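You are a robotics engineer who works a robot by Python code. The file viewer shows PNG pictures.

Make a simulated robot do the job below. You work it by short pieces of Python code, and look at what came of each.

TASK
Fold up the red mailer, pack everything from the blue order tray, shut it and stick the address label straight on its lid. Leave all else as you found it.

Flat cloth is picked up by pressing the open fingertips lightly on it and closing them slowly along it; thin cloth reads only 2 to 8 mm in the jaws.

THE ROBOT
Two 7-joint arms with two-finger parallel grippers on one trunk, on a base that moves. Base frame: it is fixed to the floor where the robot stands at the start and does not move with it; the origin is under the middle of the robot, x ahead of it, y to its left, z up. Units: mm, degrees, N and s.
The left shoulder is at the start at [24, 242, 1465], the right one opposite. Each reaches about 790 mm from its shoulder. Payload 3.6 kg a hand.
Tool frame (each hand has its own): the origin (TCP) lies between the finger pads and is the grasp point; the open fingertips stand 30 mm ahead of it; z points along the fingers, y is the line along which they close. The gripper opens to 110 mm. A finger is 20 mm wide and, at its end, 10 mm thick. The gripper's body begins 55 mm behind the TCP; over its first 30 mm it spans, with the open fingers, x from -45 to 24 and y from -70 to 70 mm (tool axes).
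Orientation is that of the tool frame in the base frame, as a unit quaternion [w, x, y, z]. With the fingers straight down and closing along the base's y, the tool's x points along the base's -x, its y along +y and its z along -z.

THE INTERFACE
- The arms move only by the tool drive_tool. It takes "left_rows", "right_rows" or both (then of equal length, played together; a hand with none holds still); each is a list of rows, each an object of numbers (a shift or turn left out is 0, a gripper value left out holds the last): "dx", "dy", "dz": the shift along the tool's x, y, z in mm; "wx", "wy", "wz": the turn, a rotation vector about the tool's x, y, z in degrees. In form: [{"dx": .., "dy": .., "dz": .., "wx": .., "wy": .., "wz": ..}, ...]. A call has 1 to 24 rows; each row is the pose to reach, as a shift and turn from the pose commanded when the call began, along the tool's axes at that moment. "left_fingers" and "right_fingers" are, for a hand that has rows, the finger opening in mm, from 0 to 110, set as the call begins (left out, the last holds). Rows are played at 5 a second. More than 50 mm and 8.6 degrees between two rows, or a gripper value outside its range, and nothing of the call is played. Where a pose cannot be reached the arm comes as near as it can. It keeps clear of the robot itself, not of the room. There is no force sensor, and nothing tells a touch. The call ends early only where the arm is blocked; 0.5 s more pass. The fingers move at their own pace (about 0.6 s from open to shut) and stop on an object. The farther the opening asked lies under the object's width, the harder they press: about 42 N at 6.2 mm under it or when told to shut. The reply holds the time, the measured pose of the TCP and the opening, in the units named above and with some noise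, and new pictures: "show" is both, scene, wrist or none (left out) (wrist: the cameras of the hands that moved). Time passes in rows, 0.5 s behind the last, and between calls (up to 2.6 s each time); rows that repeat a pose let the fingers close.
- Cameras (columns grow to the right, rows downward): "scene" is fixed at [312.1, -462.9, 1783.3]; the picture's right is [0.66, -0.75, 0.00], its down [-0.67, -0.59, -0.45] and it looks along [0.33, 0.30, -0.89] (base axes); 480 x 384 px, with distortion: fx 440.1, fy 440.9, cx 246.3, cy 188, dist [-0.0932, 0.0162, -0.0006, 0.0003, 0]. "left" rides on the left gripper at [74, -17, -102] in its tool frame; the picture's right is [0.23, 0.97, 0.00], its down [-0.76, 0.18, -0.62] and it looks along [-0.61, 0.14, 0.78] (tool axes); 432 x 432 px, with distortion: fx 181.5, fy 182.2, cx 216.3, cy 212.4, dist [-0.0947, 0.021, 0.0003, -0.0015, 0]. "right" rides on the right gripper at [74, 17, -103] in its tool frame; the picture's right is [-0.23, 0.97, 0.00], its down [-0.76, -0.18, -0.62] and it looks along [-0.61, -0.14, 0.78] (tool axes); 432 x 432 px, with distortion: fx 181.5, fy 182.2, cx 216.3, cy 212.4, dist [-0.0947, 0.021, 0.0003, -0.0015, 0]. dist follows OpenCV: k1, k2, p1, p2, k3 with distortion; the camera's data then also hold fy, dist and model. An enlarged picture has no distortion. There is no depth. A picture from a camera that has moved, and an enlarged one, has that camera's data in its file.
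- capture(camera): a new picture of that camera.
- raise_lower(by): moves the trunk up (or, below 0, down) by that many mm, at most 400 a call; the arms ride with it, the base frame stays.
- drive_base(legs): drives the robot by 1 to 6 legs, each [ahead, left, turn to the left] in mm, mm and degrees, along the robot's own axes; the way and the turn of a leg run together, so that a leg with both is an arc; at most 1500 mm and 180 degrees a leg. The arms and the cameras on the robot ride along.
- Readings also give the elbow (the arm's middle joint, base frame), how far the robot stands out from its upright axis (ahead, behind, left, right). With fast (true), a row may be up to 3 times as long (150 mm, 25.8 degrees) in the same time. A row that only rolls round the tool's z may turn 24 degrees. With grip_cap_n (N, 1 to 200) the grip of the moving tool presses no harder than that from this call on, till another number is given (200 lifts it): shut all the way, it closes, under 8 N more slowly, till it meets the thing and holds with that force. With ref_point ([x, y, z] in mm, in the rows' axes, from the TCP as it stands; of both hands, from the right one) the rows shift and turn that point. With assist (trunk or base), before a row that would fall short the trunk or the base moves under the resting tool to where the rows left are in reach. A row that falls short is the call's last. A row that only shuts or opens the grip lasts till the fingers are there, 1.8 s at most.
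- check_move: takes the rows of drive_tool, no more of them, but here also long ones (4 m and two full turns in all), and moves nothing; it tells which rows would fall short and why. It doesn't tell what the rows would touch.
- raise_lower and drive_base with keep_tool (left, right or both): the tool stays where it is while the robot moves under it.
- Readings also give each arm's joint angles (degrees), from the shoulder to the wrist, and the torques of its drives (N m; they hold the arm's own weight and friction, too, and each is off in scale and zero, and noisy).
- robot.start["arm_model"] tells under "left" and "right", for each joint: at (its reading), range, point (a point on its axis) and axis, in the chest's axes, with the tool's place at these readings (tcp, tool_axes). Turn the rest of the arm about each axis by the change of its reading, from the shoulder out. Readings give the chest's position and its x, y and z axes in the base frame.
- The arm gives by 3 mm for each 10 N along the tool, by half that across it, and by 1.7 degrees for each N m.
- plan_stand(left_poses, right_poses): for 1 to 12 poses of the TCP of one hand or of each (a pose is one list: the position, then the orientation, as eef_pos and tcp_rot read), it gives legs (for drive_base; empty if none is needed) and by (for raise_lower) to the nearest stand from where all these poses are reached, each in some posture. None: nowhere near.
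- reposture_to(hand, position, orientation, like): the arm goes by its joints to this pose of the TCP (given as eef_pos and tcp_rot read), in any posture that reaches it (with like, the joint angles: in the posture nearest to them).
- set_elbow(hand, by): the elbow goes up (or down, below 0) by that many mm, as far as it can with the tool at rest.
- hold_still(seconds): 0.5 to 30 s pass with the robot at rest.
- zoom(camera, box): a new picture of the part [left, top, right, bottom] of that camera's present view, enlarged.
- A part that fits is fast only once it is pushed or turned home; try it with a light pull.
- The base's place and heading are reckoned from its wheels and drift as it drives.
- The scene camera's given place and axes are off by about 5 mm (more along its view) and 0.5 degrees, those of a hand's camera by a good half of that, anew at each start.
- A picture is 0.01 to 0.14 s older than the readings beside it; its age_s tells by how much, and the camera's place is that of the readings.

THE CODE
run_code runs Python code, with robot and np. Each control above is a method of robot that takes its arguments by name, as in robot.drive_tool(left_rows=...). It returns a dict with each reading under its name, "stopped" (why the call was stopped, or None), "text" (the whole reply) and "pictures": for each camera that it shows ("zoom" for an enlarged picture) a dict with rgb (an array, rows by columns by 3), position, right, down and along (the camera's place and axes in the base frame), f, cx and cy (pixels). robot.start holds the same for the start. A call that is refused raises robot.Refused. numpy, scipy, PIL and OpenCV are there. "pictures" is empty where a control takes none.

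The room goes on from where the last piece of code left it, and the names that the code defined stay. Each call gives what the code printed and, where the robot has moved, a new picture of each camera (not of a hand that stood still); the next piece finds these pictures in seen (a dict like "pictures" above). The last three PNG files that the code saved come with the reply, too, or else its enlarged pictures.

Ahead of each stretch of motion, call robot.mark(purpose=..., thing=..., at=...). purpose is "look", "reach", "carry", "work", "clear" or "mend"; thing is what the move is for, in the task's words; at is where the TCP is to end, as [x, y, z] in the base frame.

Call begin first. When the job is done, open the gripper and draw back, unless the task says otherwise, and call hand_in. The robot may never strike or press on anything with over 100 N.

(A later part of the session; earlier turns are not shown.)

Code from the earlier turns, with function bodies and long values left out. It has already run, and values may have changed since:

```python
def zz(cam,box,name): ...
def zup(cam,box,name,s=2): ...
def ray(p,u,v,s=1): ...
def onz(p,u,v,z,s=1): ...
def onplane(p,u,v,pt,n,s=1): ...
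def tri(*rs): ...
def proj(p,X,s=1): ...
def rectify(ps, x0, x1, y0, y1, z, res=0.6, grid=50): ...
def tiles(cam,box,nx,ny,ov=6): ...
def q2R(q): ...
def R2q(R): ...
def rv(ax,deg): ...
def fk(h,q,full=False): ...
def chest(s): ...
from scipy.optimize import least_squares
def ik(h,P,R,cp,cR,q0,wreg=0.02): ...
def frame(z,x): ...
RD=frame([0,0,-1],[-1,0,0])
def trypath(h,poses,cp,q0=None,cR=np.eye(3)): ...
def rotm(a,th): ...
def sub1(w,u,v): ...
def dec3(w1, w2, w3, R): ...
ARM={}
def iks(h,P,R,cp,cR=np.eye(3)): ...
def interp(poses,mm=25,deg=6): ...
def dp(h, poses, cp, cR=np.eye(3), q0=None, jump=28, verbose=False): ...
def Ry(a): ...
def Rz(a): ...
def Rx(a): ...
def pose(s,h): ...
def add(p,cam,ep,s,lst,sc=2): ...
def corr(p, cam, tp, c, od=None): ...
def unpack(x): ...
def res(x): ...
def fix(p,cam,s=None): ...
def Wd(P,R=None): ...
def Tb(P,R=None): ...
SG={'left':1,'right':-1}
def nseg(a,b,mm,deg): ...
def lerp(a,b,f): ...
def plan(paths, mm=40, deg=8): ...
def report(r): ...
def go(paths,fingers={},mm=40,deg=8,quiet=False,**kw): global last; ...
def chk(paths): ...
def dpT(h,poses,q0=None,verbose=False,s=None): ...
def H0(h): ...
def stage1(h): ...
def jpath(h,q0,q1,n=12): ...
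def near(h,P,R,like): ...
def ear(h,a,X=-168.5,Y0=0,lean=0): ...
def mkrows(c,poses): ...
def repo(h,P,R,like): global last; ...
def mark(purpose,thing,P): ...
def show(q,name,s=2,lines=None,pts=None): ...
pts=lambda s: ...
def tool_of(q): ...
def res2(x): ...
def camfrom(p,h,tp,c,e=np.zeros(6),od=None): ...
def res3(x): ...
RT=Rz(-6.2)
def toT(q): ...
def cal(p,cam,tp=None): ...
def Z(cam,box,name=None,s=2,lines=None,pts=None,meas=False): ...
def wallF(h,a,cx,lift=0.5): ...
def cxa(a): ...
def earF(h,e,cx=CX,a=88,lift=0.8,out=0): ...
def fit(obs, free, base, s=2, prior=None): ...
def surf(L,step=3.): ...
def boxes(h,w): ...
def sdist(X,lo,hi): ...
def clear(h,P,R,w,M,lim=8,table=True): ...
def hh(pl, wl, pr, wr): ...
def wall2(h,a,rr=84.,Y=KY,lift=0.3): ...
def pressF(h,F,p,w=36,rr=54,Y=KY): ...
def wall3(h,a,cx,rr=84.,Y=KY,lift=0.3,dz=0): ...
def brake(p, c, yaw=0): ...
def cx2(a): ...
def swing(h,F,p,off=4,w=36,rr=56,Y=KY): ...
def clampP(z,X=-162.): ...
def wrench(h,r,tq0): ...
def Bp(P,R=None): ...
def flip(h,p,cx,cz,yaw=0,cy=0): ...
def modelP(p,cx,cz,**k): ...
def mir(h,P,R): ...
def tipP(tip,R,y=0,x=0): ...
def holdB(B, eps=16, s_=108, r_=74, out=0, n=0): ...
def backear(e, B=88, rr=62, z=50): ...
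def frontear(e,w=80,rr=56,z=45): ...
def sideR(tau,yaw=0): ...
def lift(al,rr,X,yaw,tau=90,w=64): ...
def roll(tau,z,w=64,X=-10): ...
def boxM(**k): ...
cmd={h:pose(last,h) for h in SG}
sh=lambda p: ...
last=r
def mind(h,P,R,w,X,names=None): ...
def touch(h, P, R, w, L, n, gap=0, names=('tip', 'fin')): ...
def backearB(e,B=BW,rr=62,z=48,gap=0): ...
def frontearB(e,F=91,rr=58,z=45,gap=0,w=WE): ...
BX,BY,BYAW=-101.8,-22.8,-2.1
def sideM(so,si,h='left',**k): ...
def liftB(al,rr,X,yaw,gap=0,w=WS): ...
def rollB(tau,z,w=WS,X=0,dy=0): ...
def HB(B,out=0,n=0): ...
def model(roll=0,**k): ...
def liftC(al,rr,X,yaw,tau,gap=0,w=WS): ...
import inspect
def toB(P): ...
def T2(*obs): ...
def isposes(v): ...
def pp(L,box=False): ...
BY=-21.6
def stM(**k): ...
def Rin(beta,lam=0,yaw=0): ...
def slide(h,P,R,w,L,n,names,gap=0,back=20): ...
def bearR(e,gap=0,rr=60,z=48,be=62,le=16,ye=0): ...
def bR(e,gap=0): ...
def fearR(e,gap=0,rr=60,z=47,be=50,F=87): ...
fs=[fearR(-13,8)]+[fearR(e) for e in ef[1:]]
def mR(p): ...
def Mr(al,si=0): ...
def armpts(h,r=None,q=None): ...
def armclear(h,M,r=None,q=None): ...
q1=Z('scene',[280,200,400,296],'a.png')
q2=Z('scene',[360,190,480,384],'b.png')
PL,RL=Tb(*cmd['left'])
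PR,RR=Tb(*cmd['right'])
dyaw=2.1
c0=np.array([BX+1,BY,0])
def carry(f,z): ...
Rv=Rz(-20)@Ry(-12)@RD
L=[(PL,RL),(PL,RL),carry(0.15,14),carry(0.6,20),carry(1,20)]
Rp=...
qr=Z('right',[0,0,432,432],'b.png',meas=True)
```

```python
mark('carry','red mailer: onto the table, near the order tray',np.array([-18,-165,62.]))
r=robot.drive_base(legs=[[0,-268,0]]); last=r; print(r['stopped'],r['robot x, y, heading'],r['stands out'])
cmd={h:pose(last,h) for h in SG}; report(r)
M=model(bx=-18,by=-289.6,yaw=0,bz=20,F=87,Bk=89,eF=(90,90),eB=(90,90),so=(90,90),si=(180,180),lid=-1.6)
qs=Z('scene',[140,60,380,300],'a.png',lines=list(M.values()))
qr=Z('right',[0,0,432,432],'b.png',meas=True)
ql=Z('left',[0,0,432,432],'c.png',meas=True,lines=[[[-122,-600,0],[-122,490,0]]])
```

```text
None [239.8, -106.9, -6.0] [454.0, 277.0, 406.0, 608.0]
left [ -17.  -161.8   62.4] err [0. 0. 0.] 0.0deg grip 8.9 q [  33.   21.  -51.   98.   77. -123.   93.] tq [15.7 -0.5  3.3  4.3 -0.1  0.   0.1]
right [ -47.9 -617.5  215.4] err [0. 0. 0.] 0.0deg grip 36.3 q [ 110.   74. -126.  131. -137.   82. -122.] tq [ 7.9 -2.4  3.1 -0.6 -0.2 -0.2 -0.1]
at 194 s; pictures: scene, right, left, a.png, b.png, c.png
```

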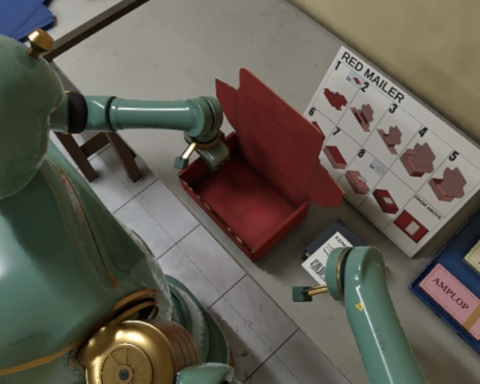

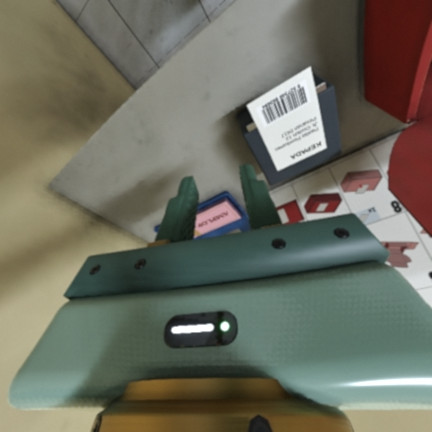

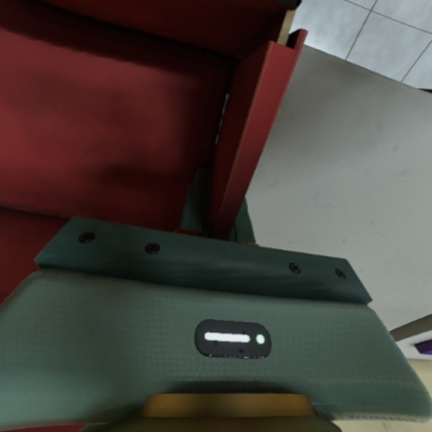

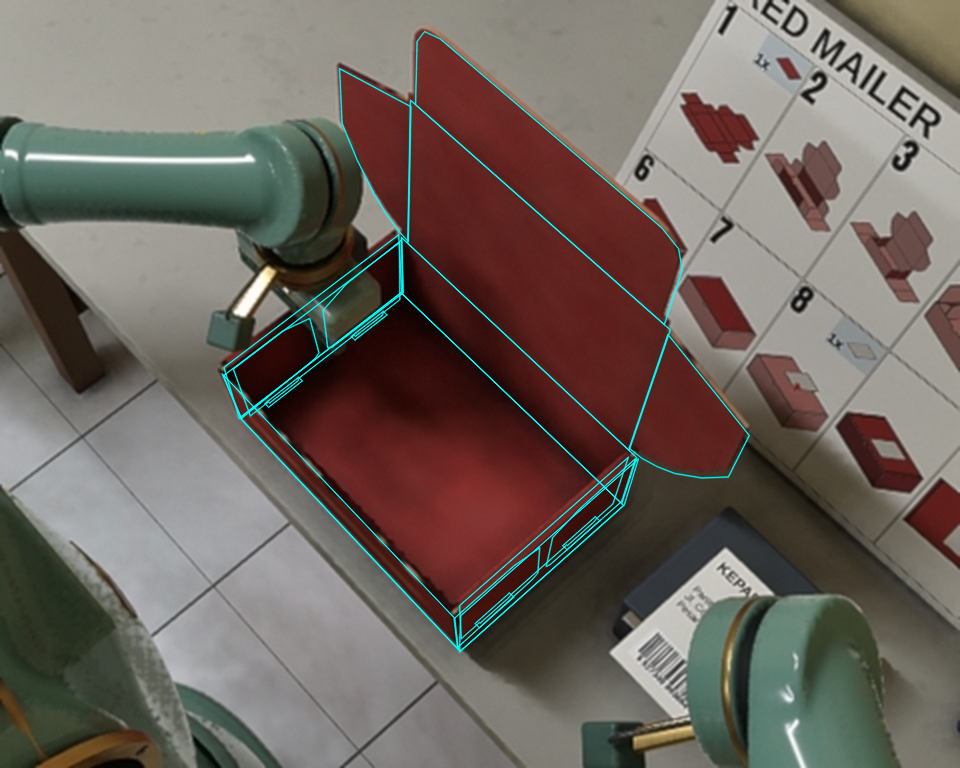

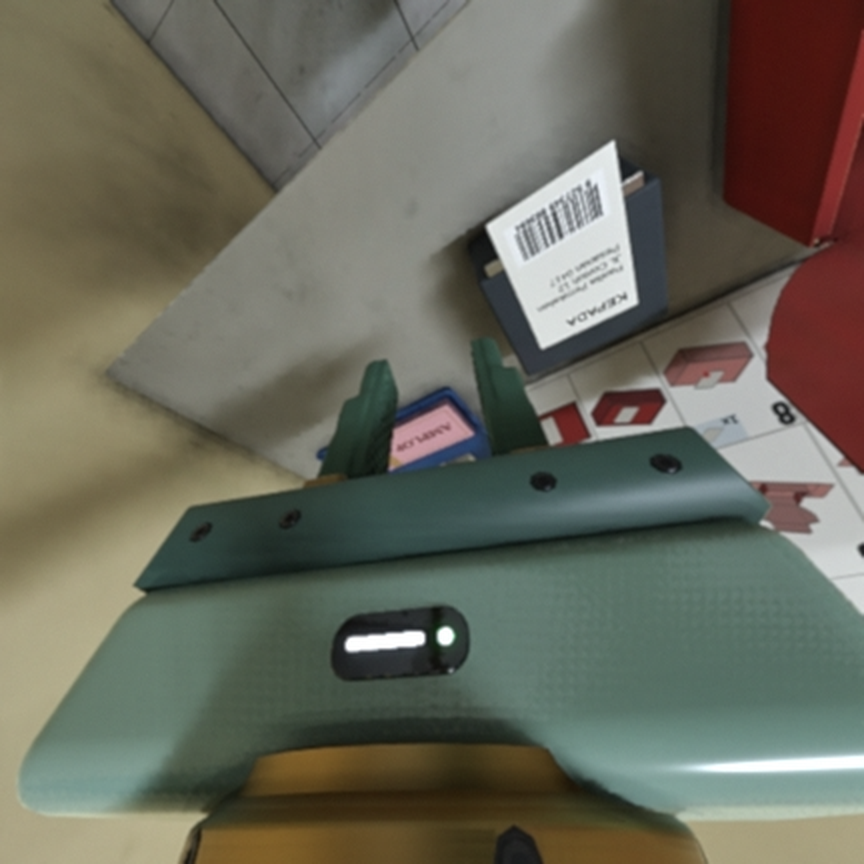

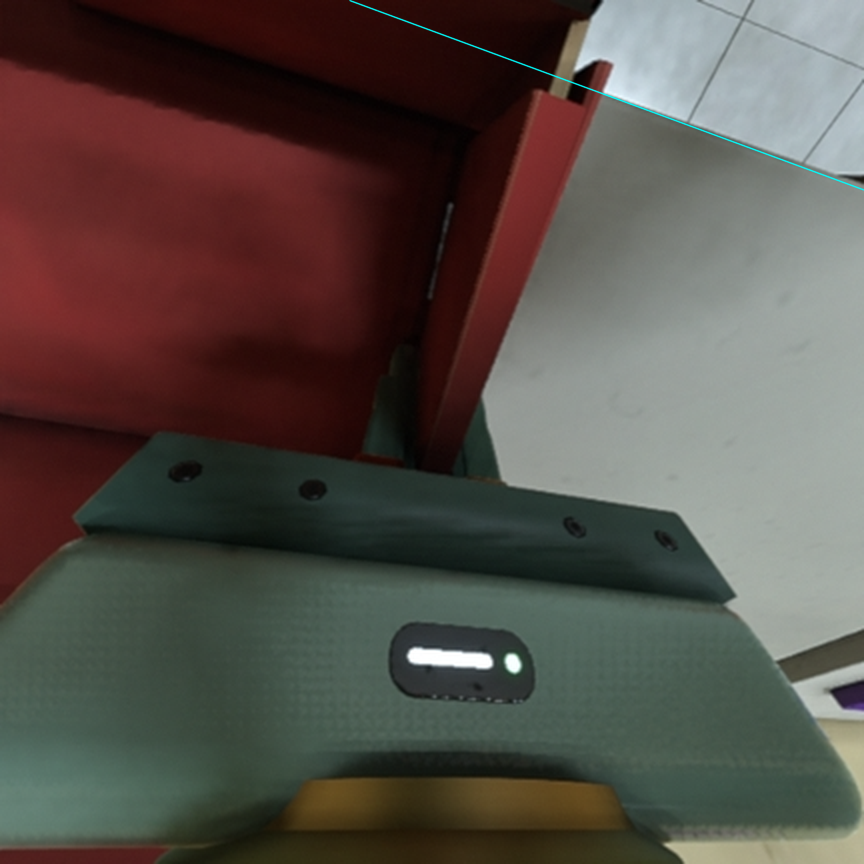

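```python
qlab1=Z('right',[220,55,350,195],'a.png',meas=True)
qlabS=Z('scene',[290,210,370,290],'b.png')
PL,RL=Tb(*cmd['left'])
Ld=(PL-[0,0,21.5],RL)
Rv2=Rz(-15)@Ry(-32)@RD
Rp=[(np.array([60,-745,215.]),Rv2)]
chk({'left':[Ld],'right':Rp})
```

```text
every row is in reach
at 194 s; pictures: scene, a.png, b.png
```

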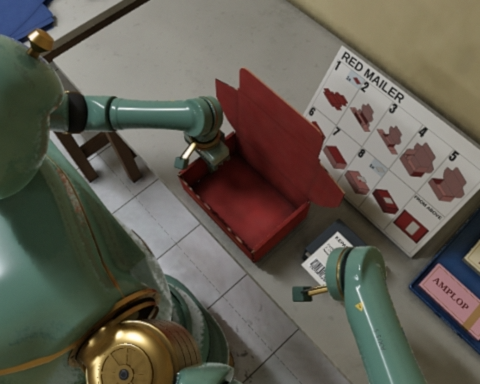

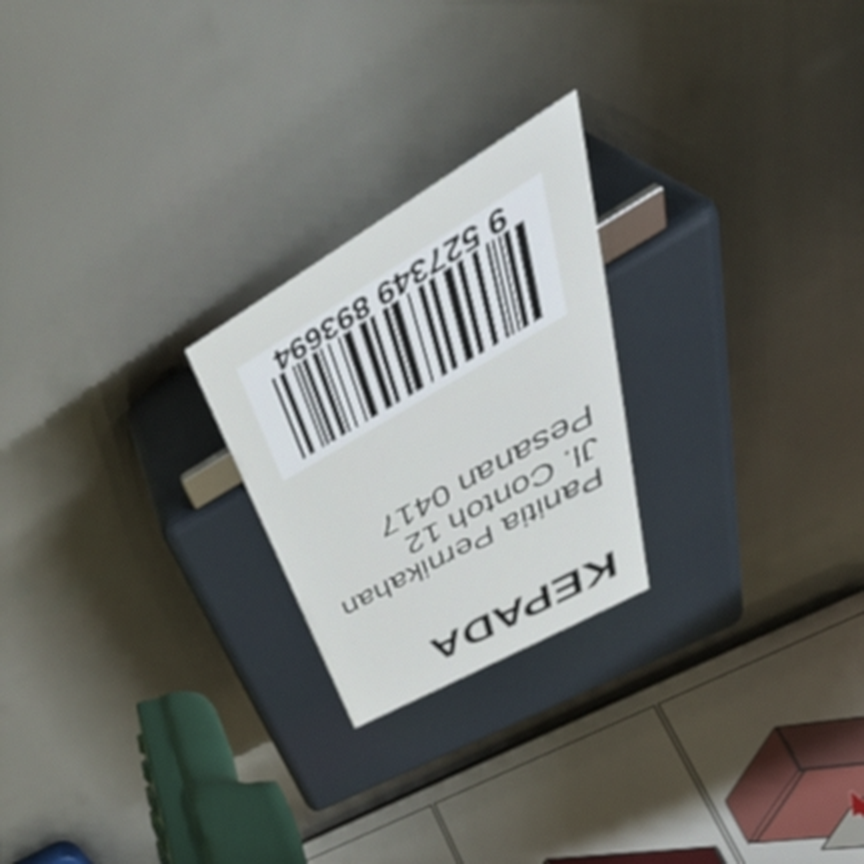

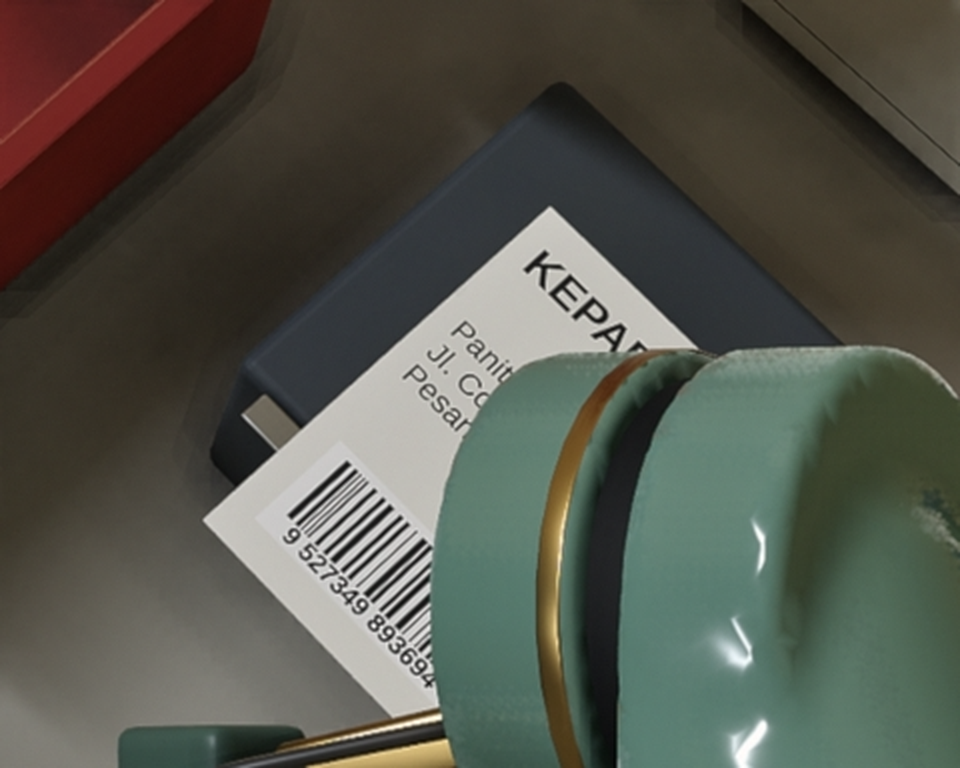

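```python
qlab0=q1
mark('carry','red mailer: set down beside the dispenser',Ld[0])
r=go({'left':[Ld],'right':Rp},fingers={'right':100},mm=36,deg=7)
print(r['stands out'],armpts('right'))
qt1=Z('right',[0,0,432,432],'a.png',meas=True)
qt1z=Z('right',[110,120,270,280],'b.png',meas=True)
BX,BY,BYAW=-17.5,-287,0.1
def bM(**k):
    d=dict(bx=BX,by=BY,yaw=BYAW,F=87,Bk=89,eF=(90,90),eB=(90,90),so=(90,90),si=(180,180),lid=-1.6); d.update(k); return model(**d)
qs=Z('scene',[160,110,340,254],'c.png',lines=list(bM().values()))
```

```text
rows 5 t 195.4
left [ -17.6 -160.4   42.7] err [-0.5  1.3  1.8] 0.2deg grip 8.9 q [  32.   20.  -52.   95.   73. -118.   89.] tq [13.3  0.   2.5  3.4 -0.   0.   0. ]
right [  60.  -743.8  216.7] err [-0.   1.2  1.7] 0.2deg grip 100.5 q [ 106.   80. -123.  109. -140.   57. -135.] tq [ 8.7 -1.7  3.8 -0.9 -0.5 -0.3 -0. ]
[513.0, 277.0, 404.0, 612.0] [array([-365.9, -523.5,  485.5]), array([-284.9, -826.1,  484.7]), array([ -38.5, -718.9,  377. ]), array([  58.7, -744.6,  215.8])]
at 195 s; pictures: scene, right, left, a.png, b.png, c.png
```

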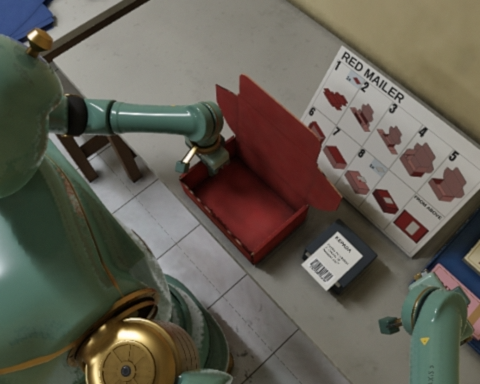

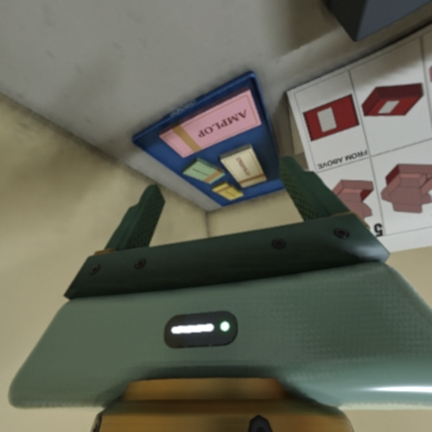

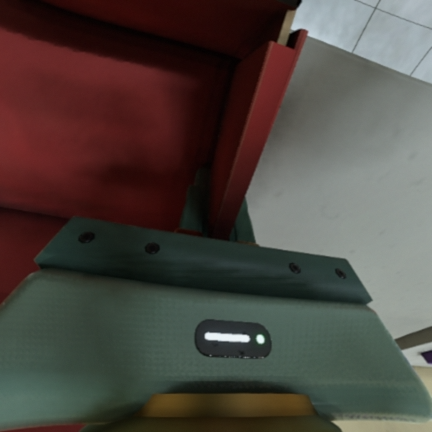

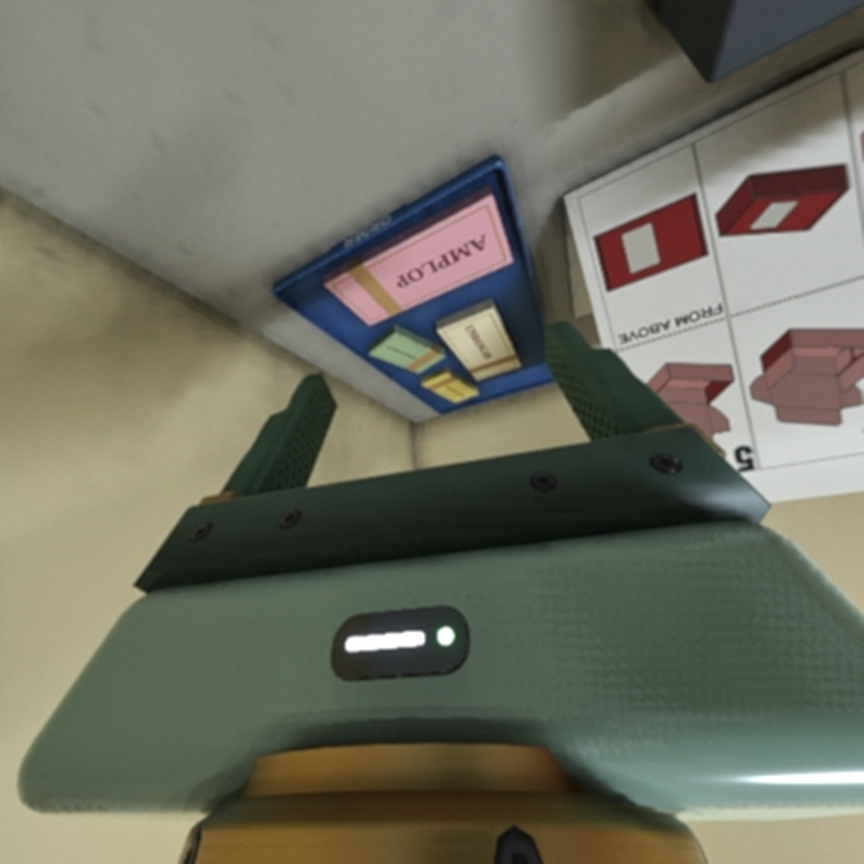

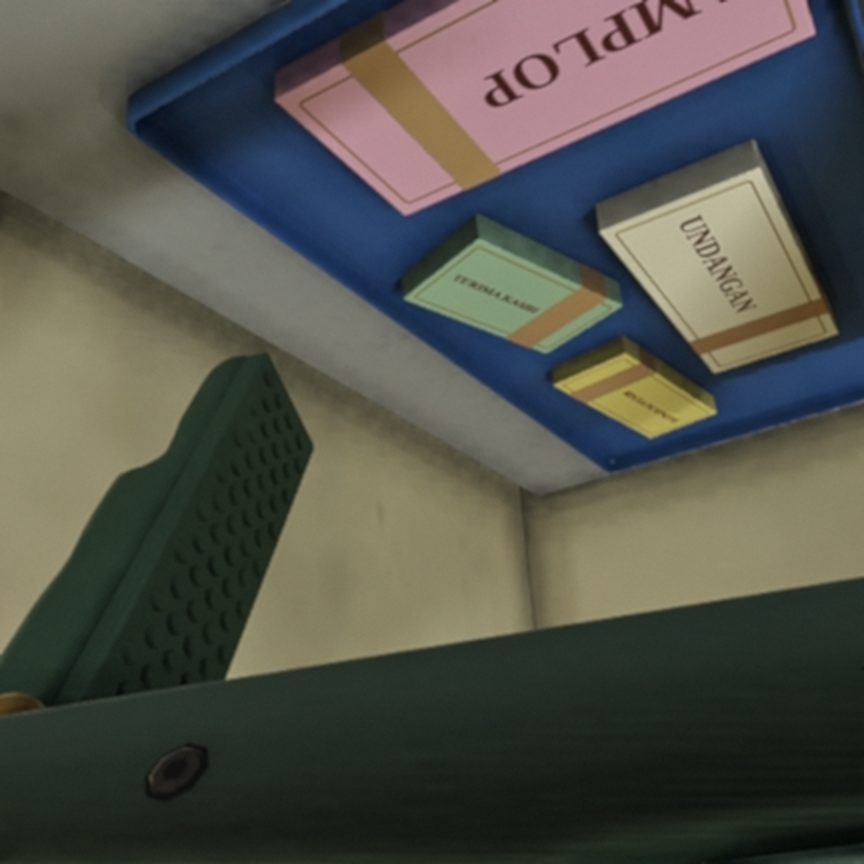

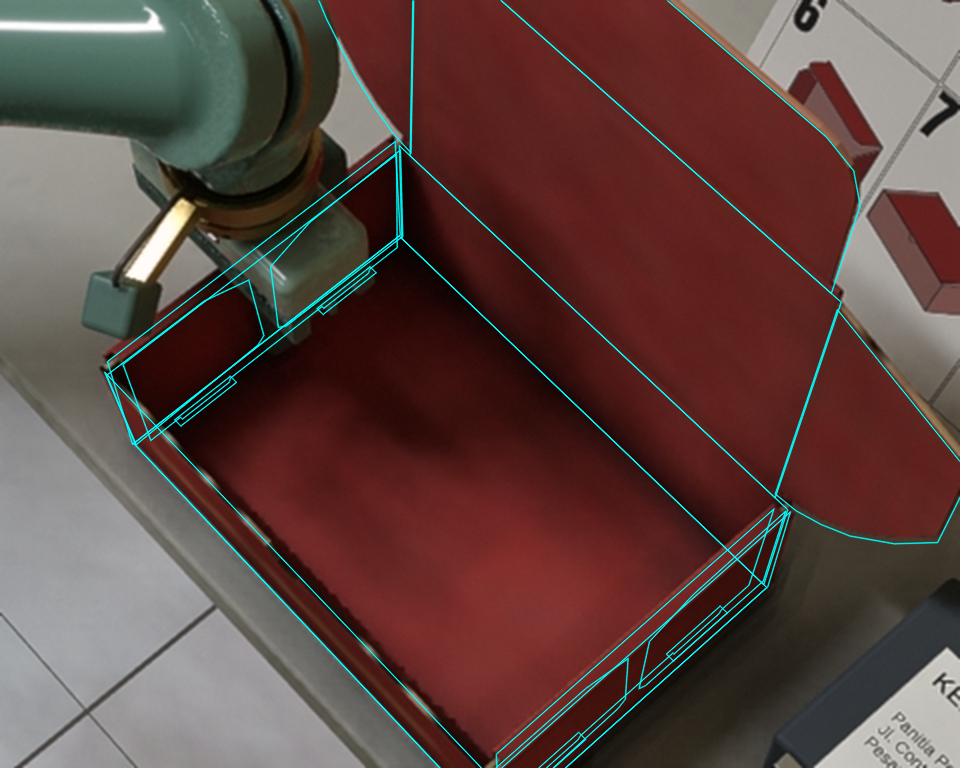

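```python
qa=Z('right',[150,75,270,175],'a.png',meas=True); qb=Z('right',[178,140,268,215],'b.png',meas=True); qc=Z('right',[130,65,290,225],'c.png',meas=True)
qS=q2
```

```text
at 195 s; pictures: a.png, b.png, c.png
```

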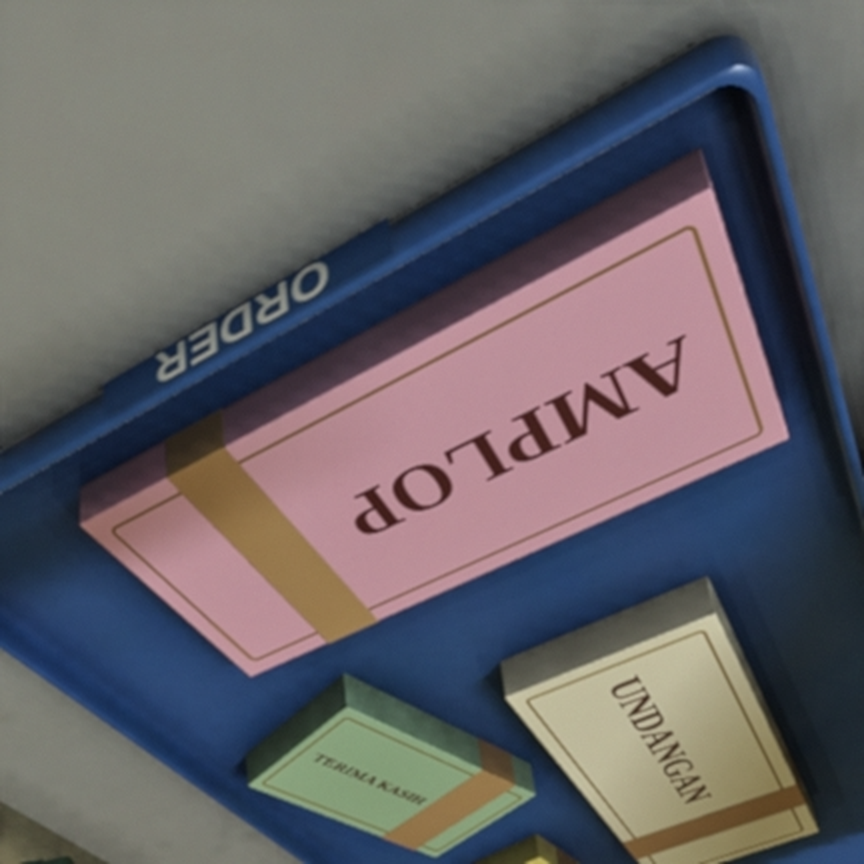

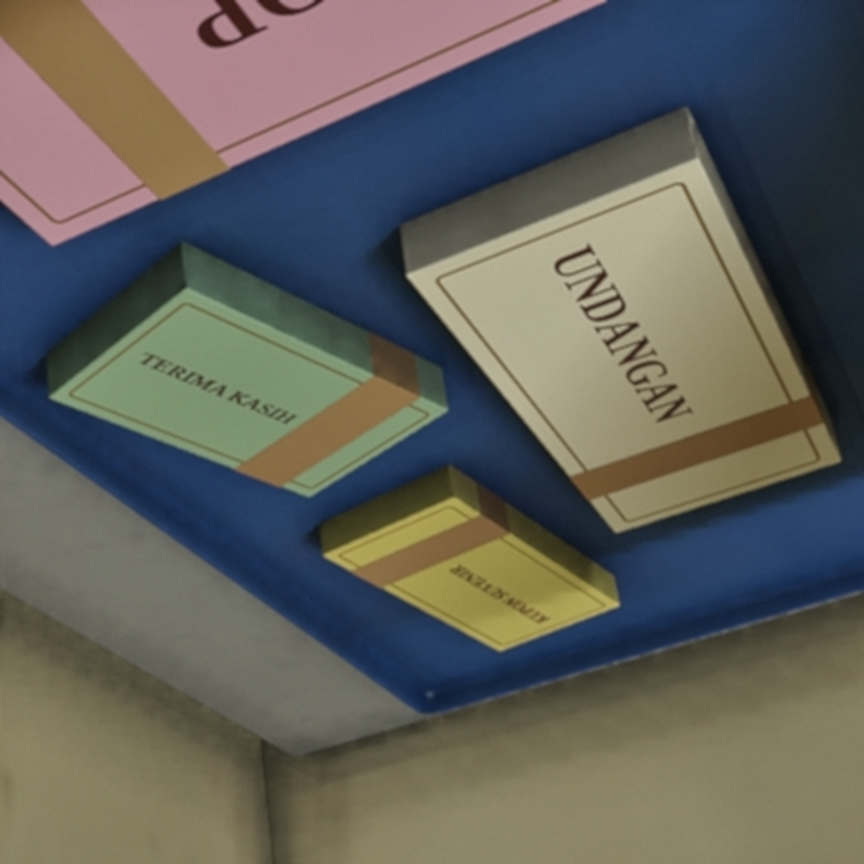

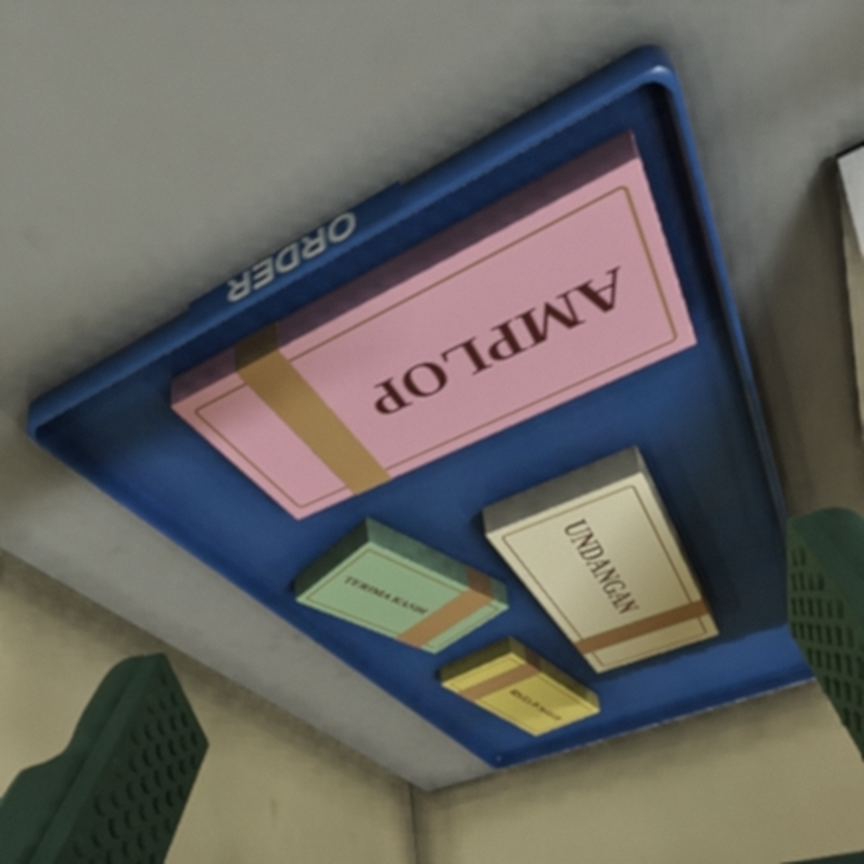

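```python
def corners(p,zf):
    x,y,yaw,L,W,H=p
    return {(i,j,k):np.array([x,y,zf])+Rz(yaw)@[i*L/2,j*W/2,k*H] for i in(-1,1) for j in(-1,1) for k in(0,1)}
def blk(p,zf):
    c=corners(p,zf); o=[(-1,-1),(1,-1),(1,1),(-1,1),(-1,-1)]
    return [np.array([c[(i,j,k)] for i,j in o]) for k in(0,1)]+[np.array([c[(i,j,0)],c[(i,j,1)]]) for i,j in o[:4]]
def fitblk(obs,p0,zf,fixdims=False):
    def f(p):
        c=corners(list(p)+list(p0[3:]) if fixdims else p,zf); return np.concatenate([proj(q,c[k],2)[0]-[u,v] for q,k,u,v in obs])
    so=least_squares(f,p0[:3] if fixdims else p0); print(so.x.round(1),'res',so.fun.round(0)); return np.array(list(so.x)+(list(p0[3:]) if fixdims else []))
ZF=3
# i along X (near=-1), j along Y (left=+1)
oP=[(qa,(-1,1,1),711,186),(qa,(1,1,1),789,437),(qa,(1,-1,1),252,676),(qa,(-1,-1,1),81,523),(qa,(-1,1,0),701,150),(qa,(-1,-1,0),80,485)]
oC=[(qb,(-1,1,1),697,156),(qb,(-1,1,0),687,107),(qb,(-1,-1,1),406,274),(qb,(-1,-1,0),400,227),(qb,(1,-1,1),617,533),(qb,(1,1,1),841,462)]
oG=[(qb,(-1,1,1),186,287),(qb,(-1,1,0),183,243),(qb,(-1,-1,1),49,398),(qb,(-1,-1,0),47,357),(qb,(1,-1,1),310,496),(qb,(1,1,1),448,411),(qb,(1,1,0),442,368)]
oY=[(qb,(-1,1,1),454,495),(qb,(-1,1,0),449,466),(qb,(-1,-1,1),323,555),(qb,(-1,-1,0),320,525),(qb,(1,-1,1),501,651),(qb,(1,1,1),620,606),(qb,(1,1,0),614,578)]
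IT={}
IT['pink']=fitblk(oP,[176,-790,0,73,170,20],ZF); IT['cream']=fitblk(oC,[330,-772,0,130,70,25],ZF); IT['green']=fitblk(oG,[280,-870,20,90,50,25],ZF); IT['yellow']=fitblk(oY,[400,-870,0,90,50,20],ZF)
print('scene only'); fitblk([(qS,(-1,1,1),640,362),(qS,(1,1,1),718,282),(qS,(1,-1,1),960,497),(qS,(-1,-1,1),887,587)],IT['pink'],ZF,True)
print('tri',[tri(ray(qS,*a,2),ray(qa,*b,2)) for a,b in [((640,362),(711,186)),((718,282),(789,437)),((887,587),(81,523))]])
print('tray',[onz(qc,u,v,14,2).round(0) for u,v in[(665,70),(33,425),(497,765)]])
print('label',[tri(ray(qlab0,*a,2),ray(qlab1,*b,2)) for a,b in [((167,510),(577,90)),((368,717),(186,350)),((656,444),(357,727)),((455,250),(650,587))]])
show(qc,'a.png',2,[l for k in IT for l in blk(IT[k],ZF)]); show(qS,'b.png',2,[l for k in IT for l in blk(IT[k],ZF)])
```

```text
[ 186.3 -791.9   -0.    76.1  171.3   11.9] res [ 0.  1. -0.  1.  0. -1. -0. -1. -0. -2.  0.  2.]
[ 361.9 -778.     0.1  165.6   72.8   13.7] res [ 1.  1. -0.  1. -0. -1. -1. -1.  1. -0.  0. -0.]
[ 308.2 -872.6   19.3   93.2   56.7   13. ] res [ 1.  2. -1.  1. -0. -0. -1. -2. -0. -0.  1. -2.  0.  1.]
[ 453.7 -866.3    8.9  113.7   50.2   10.9] res [ 0.  2.  0.  0. -0. -1. -1. -1. -0. -1. -0. -0.  1.  1.]
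scene only
[ 181.2 -791.    -0.2] res [-1.  1. -0. -3.  3. -2. -2.  3.]
tri [(array([ 139.8, -705.1,   25.1]), [0.8, 0.8]), (array([ 212.4, -705.8,   25.8]), [0.0, 0.0]), (array([ 143.5, -874.6,   19.9]), [1.1, 1.1])]
tray [array([ 130., -694.,   14.]), array([ 130., -925.,   14.]), array([ 545., -927.,   14.])]
label [(array([ -38.7, -498.7,   77.5]), [0.9, 0.9]), (array([ -42.5, -574.3,   85.7]), [0.2, 0.2]), (array([  72.8, -575.9,   79.6]), [0.2, 0.2]), (array([  74.5, -500.4,   78.6]), [0.3, 0.3])]
at 195 s; pictures: a.png, b.png
```

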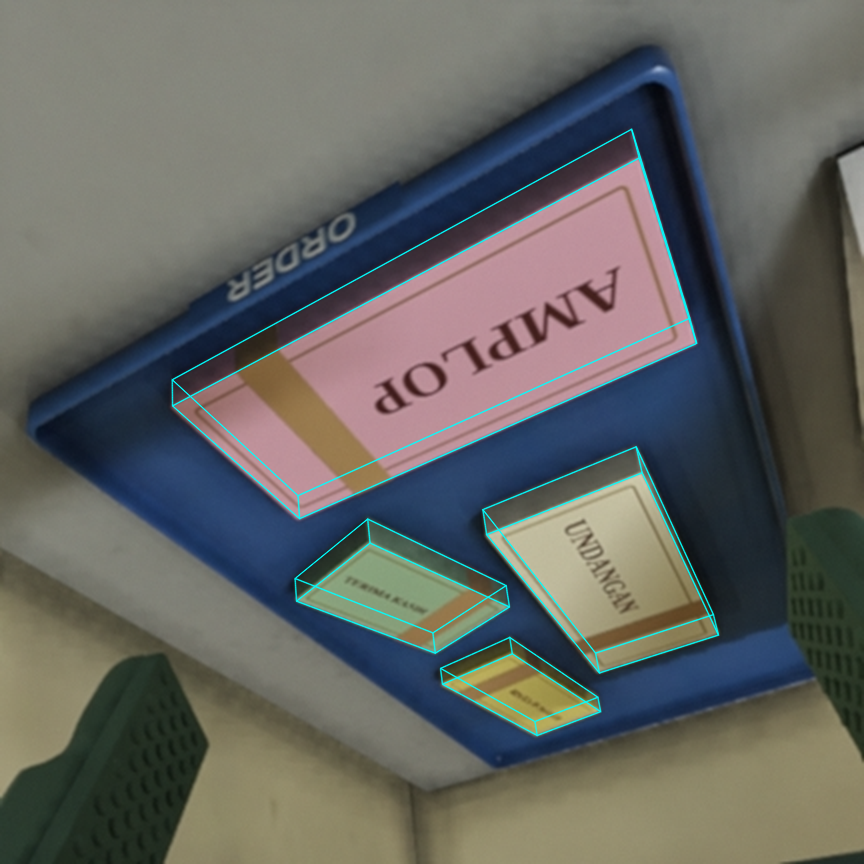

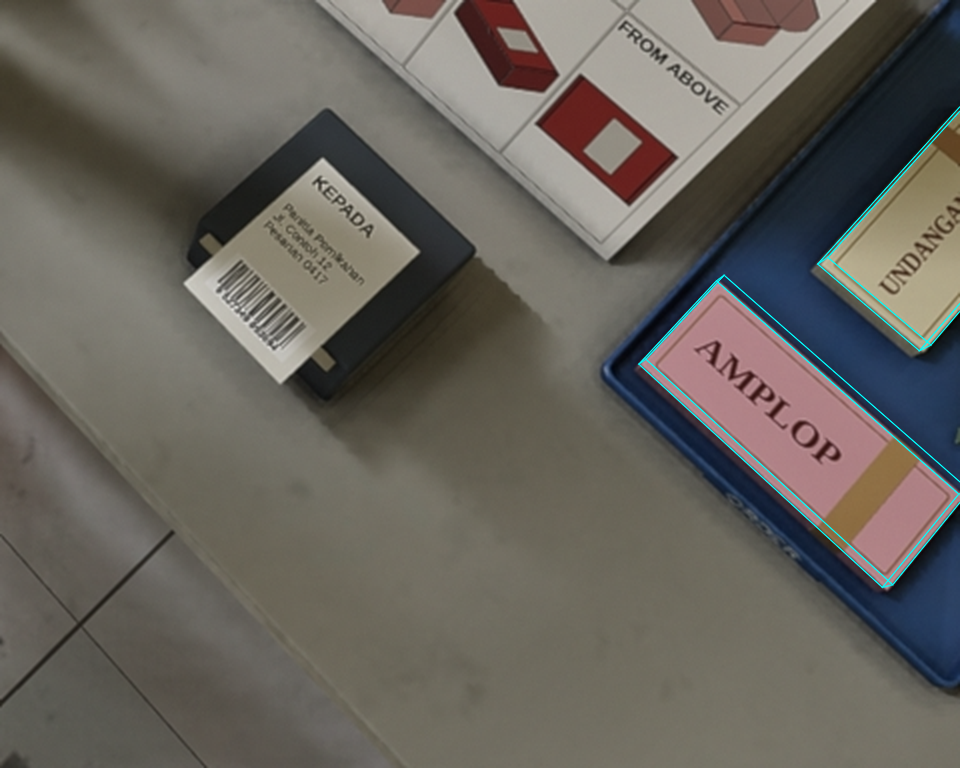

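```python
def PQ(P,R):
    Pw,Rw=Wd(np.array(P,float),R); return [float(v) for v in Pw]+R2q(Rw)
def Rg(yaw,tilt):
    # fingers tilted by 'tilt' from vertical, pointing toward heading 'yaw'; camera on the far/upper side
    return Rz(yaw-90)@Rin(90-tilt)
for t in (15,30,45):
    ps=[tipP([176,-790,8],Rg(90,0)),tipP([335,-778,10],Rg(0,t*0.7)),tipP([300,-873,10],Rg(19,t*0.7)),tipP([425,-870,10],Rg(9,t)),tipP([-17,-287,8],Rg(90,0)),tipP([-17,-287,45],Rg(90,t))]
    s=robot.plan_stand(right_poses=[PQ(*p) for p in ps]); print(t,s['text'].replace('\n',' '))
    for i in (0,1,2,3):
        s=robot.plan_stand(right_poses=[PQ(*ps[i]),PQ(*ps[4])]); print('   ',i,s['text'].replace('\n',' '))
print(robot.start['chest position'],robot.start['chest axes'],robot.start['stands out'],robot.start['trunk travel left (down, up)'])
qs=Z('scene',[0,0,300,384],'a.png')
```

```text
15 legs: [[75.0, -300.0, 0.0], [0.0, 0.0, 30.0]] by: -200.0
    0 legs: [[75.0, 0.0, 0.0]] by: -200.0
    1 legs: [[150.0, -150.0, 0.0], [0.0, 0.0, 15.0]] by: -100.0
    2 legs: [[150.0, -150.0, 0.0], [0.0, 0.0, 15.0]] by: -100.0
    3 legs: [[75.0, -300.0, 0.0], [0.0, 0.0, 30.0]] by: -200.0
30 legs: [[150.0, -150.0, 0.0], [0.0, 0.0, 15.0]] by: -100.0
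    0 legs: [[75.0, 0.0, 0.0]] by: -200.0
    1 legs: [[150.0, -150.0, 0.0]] by: -100.0
    2 legs: [[150.0, -150.0, 0.0], [0.0, 0.0, 15.0]] by: -100.0
    3 legs: [[75.0, -300.0, 0.0], [0.0, 0.0, 30.0]] by: -200.0
45 legs: [[150.0, -150.0, 0.0], [0.0, 0.0, 15.0]] by: -100.0
    0 legs: [[75.0, 0.0, 0.0]] by: -200.0
    1 legs: [[150.0, -75.0, 0.0]] by: -100.0
    2 legs: [[150.0, -150.0, 0.0]] by: -100.0
    3 legs: [[75.0, -225.0, 0.0], [0.0, 0.0, 30.0]] by: -200.0
[4.3, -0.3, 1464.5] [[0.9999, 0.0, -0.0102], [0.0, 1.0, -0.0001], [0.0102, 0.0001, 0.9999]] [474.0, 273.0, 545.0, 365.0] [-578.0, 185.0]
at 195 s; pictures: scene, a.png
```

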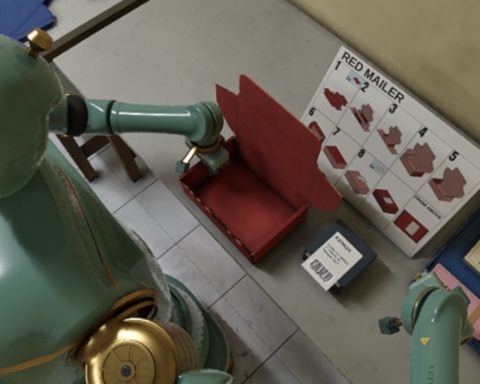

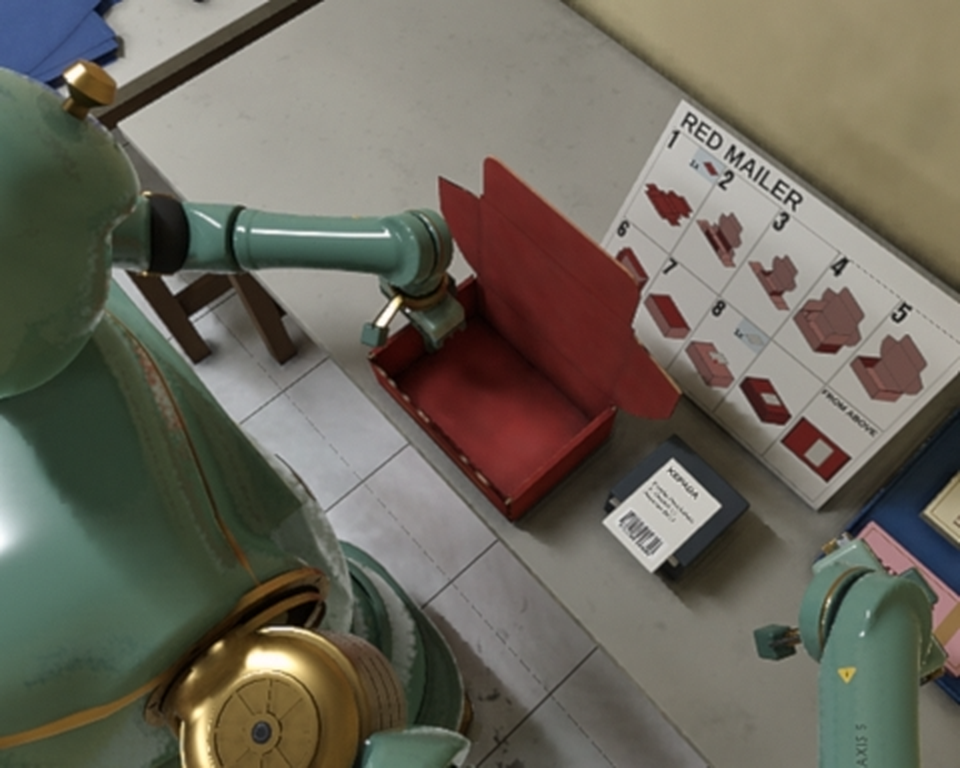

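```python
Pq,Rq_=fs[0]; Pq=np.array([-101.8,-21.6,0])+Rz(-2.1)@Pq+[1.3,2.1,1.5]; Rq_=Rz(-2.1)@Rq_
qo=cal(qt1['raw'],'right',Wd(Pq,Rq_))
def prof(q,u,v,ax):
    o,d=ray(q,u,v,2); t=((np.array(ax)-o[:2])@d[:2])/(d[:2]@d[:2]); p=o+t*d
    return 'r %.0f z %.0f at dX %.0f dY %.0f'%(np.linalg.norm(p[:2]-ax),p[2],p[0]-ax[0],p[1]-ax[1])
for uv in [(425,290),(300,440),(335,215),(190,385),(275,180),(155,345),(215,130),(90,320),(150,90),(50,268),(105,75),(5,220),(108,10),(95,65)]: print(uv,prof(qo,*uv,(-417,-18)))
ax=Tb(np.array([*last['robot x, y, heading'][:2],0]))[:2]; print(ax,Tb(np.array(last['chest position'])))
for uv in [(140,300),(200,375),(250,440),(290,470),(330,520),(350,590),(400,590),(460,680)]: print(uv,prof(qs,*uv,ax))
```

```text
(425, 290) r 186 z -247 at dX 186 dY -1
(300, 440) r 168 z -242 at dX -27 dY -166
(335, 215) r 119 z -115 at dX 114 dY 34
(190, 385) r 116 z -86 at dX -44 dY -107
(275, 180) r 91 z -61 at dX 83 dY 36
(155, 345) r 89 z -55 at dX -42 dY -78
(215, 130) r 77 z -10 at dX 69 dY 34
(90, 320) r 85 z -7 at dX -41 dY -74
(150, 90) r 62 z 23 at dX 54 dY 31
(50, 268) r 62 z 17 at dX -35 dY -51
(105, 75) r 50 z 38 at dX 42 dY 26
(5, 220) r 47 z 39 at dX -28 dY -37
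(108, 10) r 73 z 54 at dX 65 dY 33
(95, 65) r 50 z 42 at dX 42 dY 26
[-420.9 -278.9] [-386.6 -281.7  487. ]
(140, 300) r 133 z 574 at dX 133 dY -7
(200, 375) r 135 z 472 at dX 135 dY -8
(250, 440) r 137 z 349 at dX 137 dY -9
(290, 470) r 151 z 265 at dX 150 dY -15
(330, 520) r 157 z 101 at dX 155 dY -19
(350, 590) r 128 z -224 at dX 128 dY -5
(400, 590) r 189 z -272 at dX 184 dY -42
(460, 680) r 223 z -1373 at dX 210 dY -74
at 195 s; pictures: none, as the robot has not moved
```

```python
print('wall',onz(qt1,5,190,0,2),onz(qt1,200,305,0,2),onz(qt1,413,422,0,2), 'dmin',ARM['right']['d'][-1],ARM['right']['d'].max())
src=inspect.getsource(iks).replace('&(np.abs(q[:,2])<110)','')
exec(src)
def chestAt(X,Y,hd,z=407,fw=48,bow=7):
    Rr=Rz(hd); return Wd(np.array([X,Y,0.])+Rr@[fw,0,z]),RT@Rr@Ry(bow)
print(chest(last)[0],Tb(*chest(last)))
def trip(item,t):
    x,y,yaw=item
    G=tipP([x,y,8],Rg(yaw,t)); U=(G[0]+[-20*(t>0),0,100],G[1])
    mid=tipP([70,-620,110],Rg(90-(90-yaw)*0.3,t)); ent=tipP([-17,-490,110],Rg(90,t)); ov=tipP([-17,-287,105],Rg(90,t)); pl=tipP([-17,-287,20],Rg(90,t))
    return [G,U,mid,ent,ov,pl]
TR={'pink':trip((180,-790,90),0),'cream':trip((340,-778,0),20),'green':trip((300,-873,19),20),'yellow':trip((428,-870,9),40)}
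for st in [(-289,-432,12),(-289,-400,12),(-300,-440,8)]:
    cp,cR=chestAt(*st); print(st,Tb(cp+cR@ARM['right']['S']))
    for k in TR: print('  ',k,dp('right',interp([Wd(*p) for p in TR[k]]),cp,cR))
```

```text
wall [  -23.2 -1009.      0. ] [  111.8 -1015.8     0. ] [  580.7 -1013.2     0. ] dmin 242.01167185759564 602.8178232013913
[ 273.6 -113.  1266.3] (array([-386.6, -281.7,  487. ]), array([[ 1. , -0. ,  0.1],
       [ 0. ,  1. ,  0. ],
       [-0.1,  0. ,  1. ]]))
(-289, -432, 12) [-172.8 -654.6  404.8]
   pink ('noIK', 15, 34)
   cream ('noIK', 17, 38)
   green ('noIK', 18, 39)
   yellow ('noIK', 23, 43)
(-289, -400, 12) [-172.8 -622.6  404.8]
   pink ('noIK', 15, 34)
   cream ('noIK', 17, 38)
   green ('noIK', 19, 39)
   yellow ('noIK', 24, 43)
(-300, -440, 8) [-199.6 -670.2  404.8]
   pink ('ok', np.float64(4.4), array([  76.,   70.,  -96.,   99., -124.,   77.,  -72.]), array([  71.,   -7.,  -98.,   93., -150.,  106.,  -13.]))
   cream ('noIK', 19, 38)
   green ('noIK', 21, 39)
   yellow ('noIK', 25, 43)
at 195 s; pictures: none, as the robot has not moved
```

```python
def trip(item,t):
    x,y,yaw=item
    G=tipP([x,y,8],Rg(yaw,t)); U=(G[0]+[-20*(t>0),0,90],G[1])
    mid=tipP([70,-640,105],Rg(90-(90-yaw)*0.3,t)); ent=tipP([-14,-520,103],Rg(90,t)); ov=tipP([-15,-287,103],Rg(90,t)); pl=tipP([-17,-287,20],Rg(90,t))
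    return [G,U,mid,ent,ov,pl]
TR={'pink':trip((180,-790,90),0),'cream':trip((345,-778,0),25),'green':trip((303,-873,19),25),'yellow':trip((428,-870,9),42)}
for st in [(-303,-390,12),(-312,-392,12)]:
    cp,cR=chestAt(*st,z=487,fw=34,bow=4.7); print(st,Tb(cp+cR@ARM['right']['S']))
    for k in TR: print('  ',k,dp('right',interp([Wd(*p) for p in TR[k][(2 if k=='yellow' else 0):]]),cp,cR))
    cp,cR=chestAt(*st,z=387,fw=50,bow=7); print('   dip',dp('right',interp([Wd(*p) for p in TR['yellow'][:2]]),cp,cR))
PL,RL=Tb(*cmd['left'])
Rpark=mir('right',np.zeros(3),Rin(50))[1]
Lp=[(PL+[0,0,45],RL),(PL+[0,0,92],RL),(PL+[-50,70,125],lerp((PL,RL),(PL,Rpark),0.35)[1]),(np.array([-160,50,190.]),Rpark)]
chk({'left':Lp})
```

```text
(-303, -390, 12) [-200.4 -615.5  485.6]
   pink ('ok', np.float64(4.9), array([  58.,   70.,  -91.,   82., -116.,   62.,  -79.]), array([  71.,    2., -113.,   95., -142.,   84.,    1.]))
   cream ('ok', np.float64(4.1), array([ 48.,   2.,  66.,  57., 138.,  75., -67.]), array([ -6., -10., -29., 108., 152., 107., -86.]))
   green ('ok', np.float64(4.1), array([  63.,   19.,  105.,   45.,  116.,   76., -112.]), array([ -6., -10., -29., 108., 152., 107., -86.]))
   yellow ('ok', np.float64(9.7), array([-24.,  25.,  28., 122., 101., -98., 150.]), array([ -8.,   1., -27., 109.,  53., -85., 149.]))
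   dip ('ok', np.float64(36.6), array([ 59.,  57., -67.,  39., -80.,  36., -44.]), array([ 69.,  72., -75.,  63., -93.,  40., -23.]))
(-312, -392, 12) [-209.4 -617.5  485.6]
   pink ('ok', np.float64(6.4), array([  59.,   68.,  -92.,   80., -115.,   63.,  -80.]), array([  71.,    2., -113.,   93., -140.,   83.,   -1.]))
   cream ('ok', np.float64(5.5), array([ 50.,   4.,  66.,  53., 138.,  73., -65.]), array([ -4., -10., -28., 107., 152., 107., -86.]))
   green ('ok', np.float64(5.5), array([  60.,   20.,   98.,   41.,  121.,   77., -107.]), array([ -4., -10., -28., 107., 152., 107., -86.]))
   yellow ('ok', np.float64(11.0), array([-25.,  31.,  24., 121.,  99., -89., 149.]), array([ -6.,   0., -27., 107.,  54., -86., 149.]))
   dip ('ok', np.float64(31.1), array([ 64.,  54., -75.,  33., -72.,  36., -49.]), array([ 77.,  71., -86.,  60., -87.,  37., -25.]))
every row is in reach
at 195 s; pictures: scene
```

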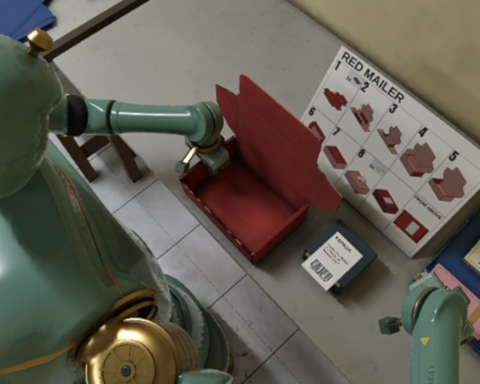

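```python
mark('clear','red mailer',Lp[-1][0])
r=go({'left':[(PL,RL)]},fingers={'left':34},quiet=True); print(r['left_grip_width'])
assert r['left_grip_width']>25
r=go({'left':Lp},mm=45,deg=8.4)
qs1=Z('scene',[160,110,340,254],'a.png',lines=list(bM().values()))
qs2=Z('scene',[200,50,360,178],'b.png',lines=list(bM().values()))
ql=Z('left',[0,0,432,432],'c.png',meas=True,lines=list(bM().values()))
```

```text
33.6
rows 16 t 200.0
left [-158.9   50.8  189.4] err [ 1.1  0.8 -0.6] 0.3deg grip 33.6 q [-37.  63.  25. 124. 127. -88. 128.] tq [4.2 6.  4.5 2.2 0.3 0.2 0.1]
right [  59.9 -743.6  216.7] err [-0.1  1.4  1.7] 0.3deg grip 100.5 q [ 106.   80. -123.  109. -140.   57. -135.] tq [ 8.5 -2.4  3.8 -0.9 -0.5 -0.3 -0. ]
at 200 s; pictures: scene, left, a.png, b.png, c.png
```

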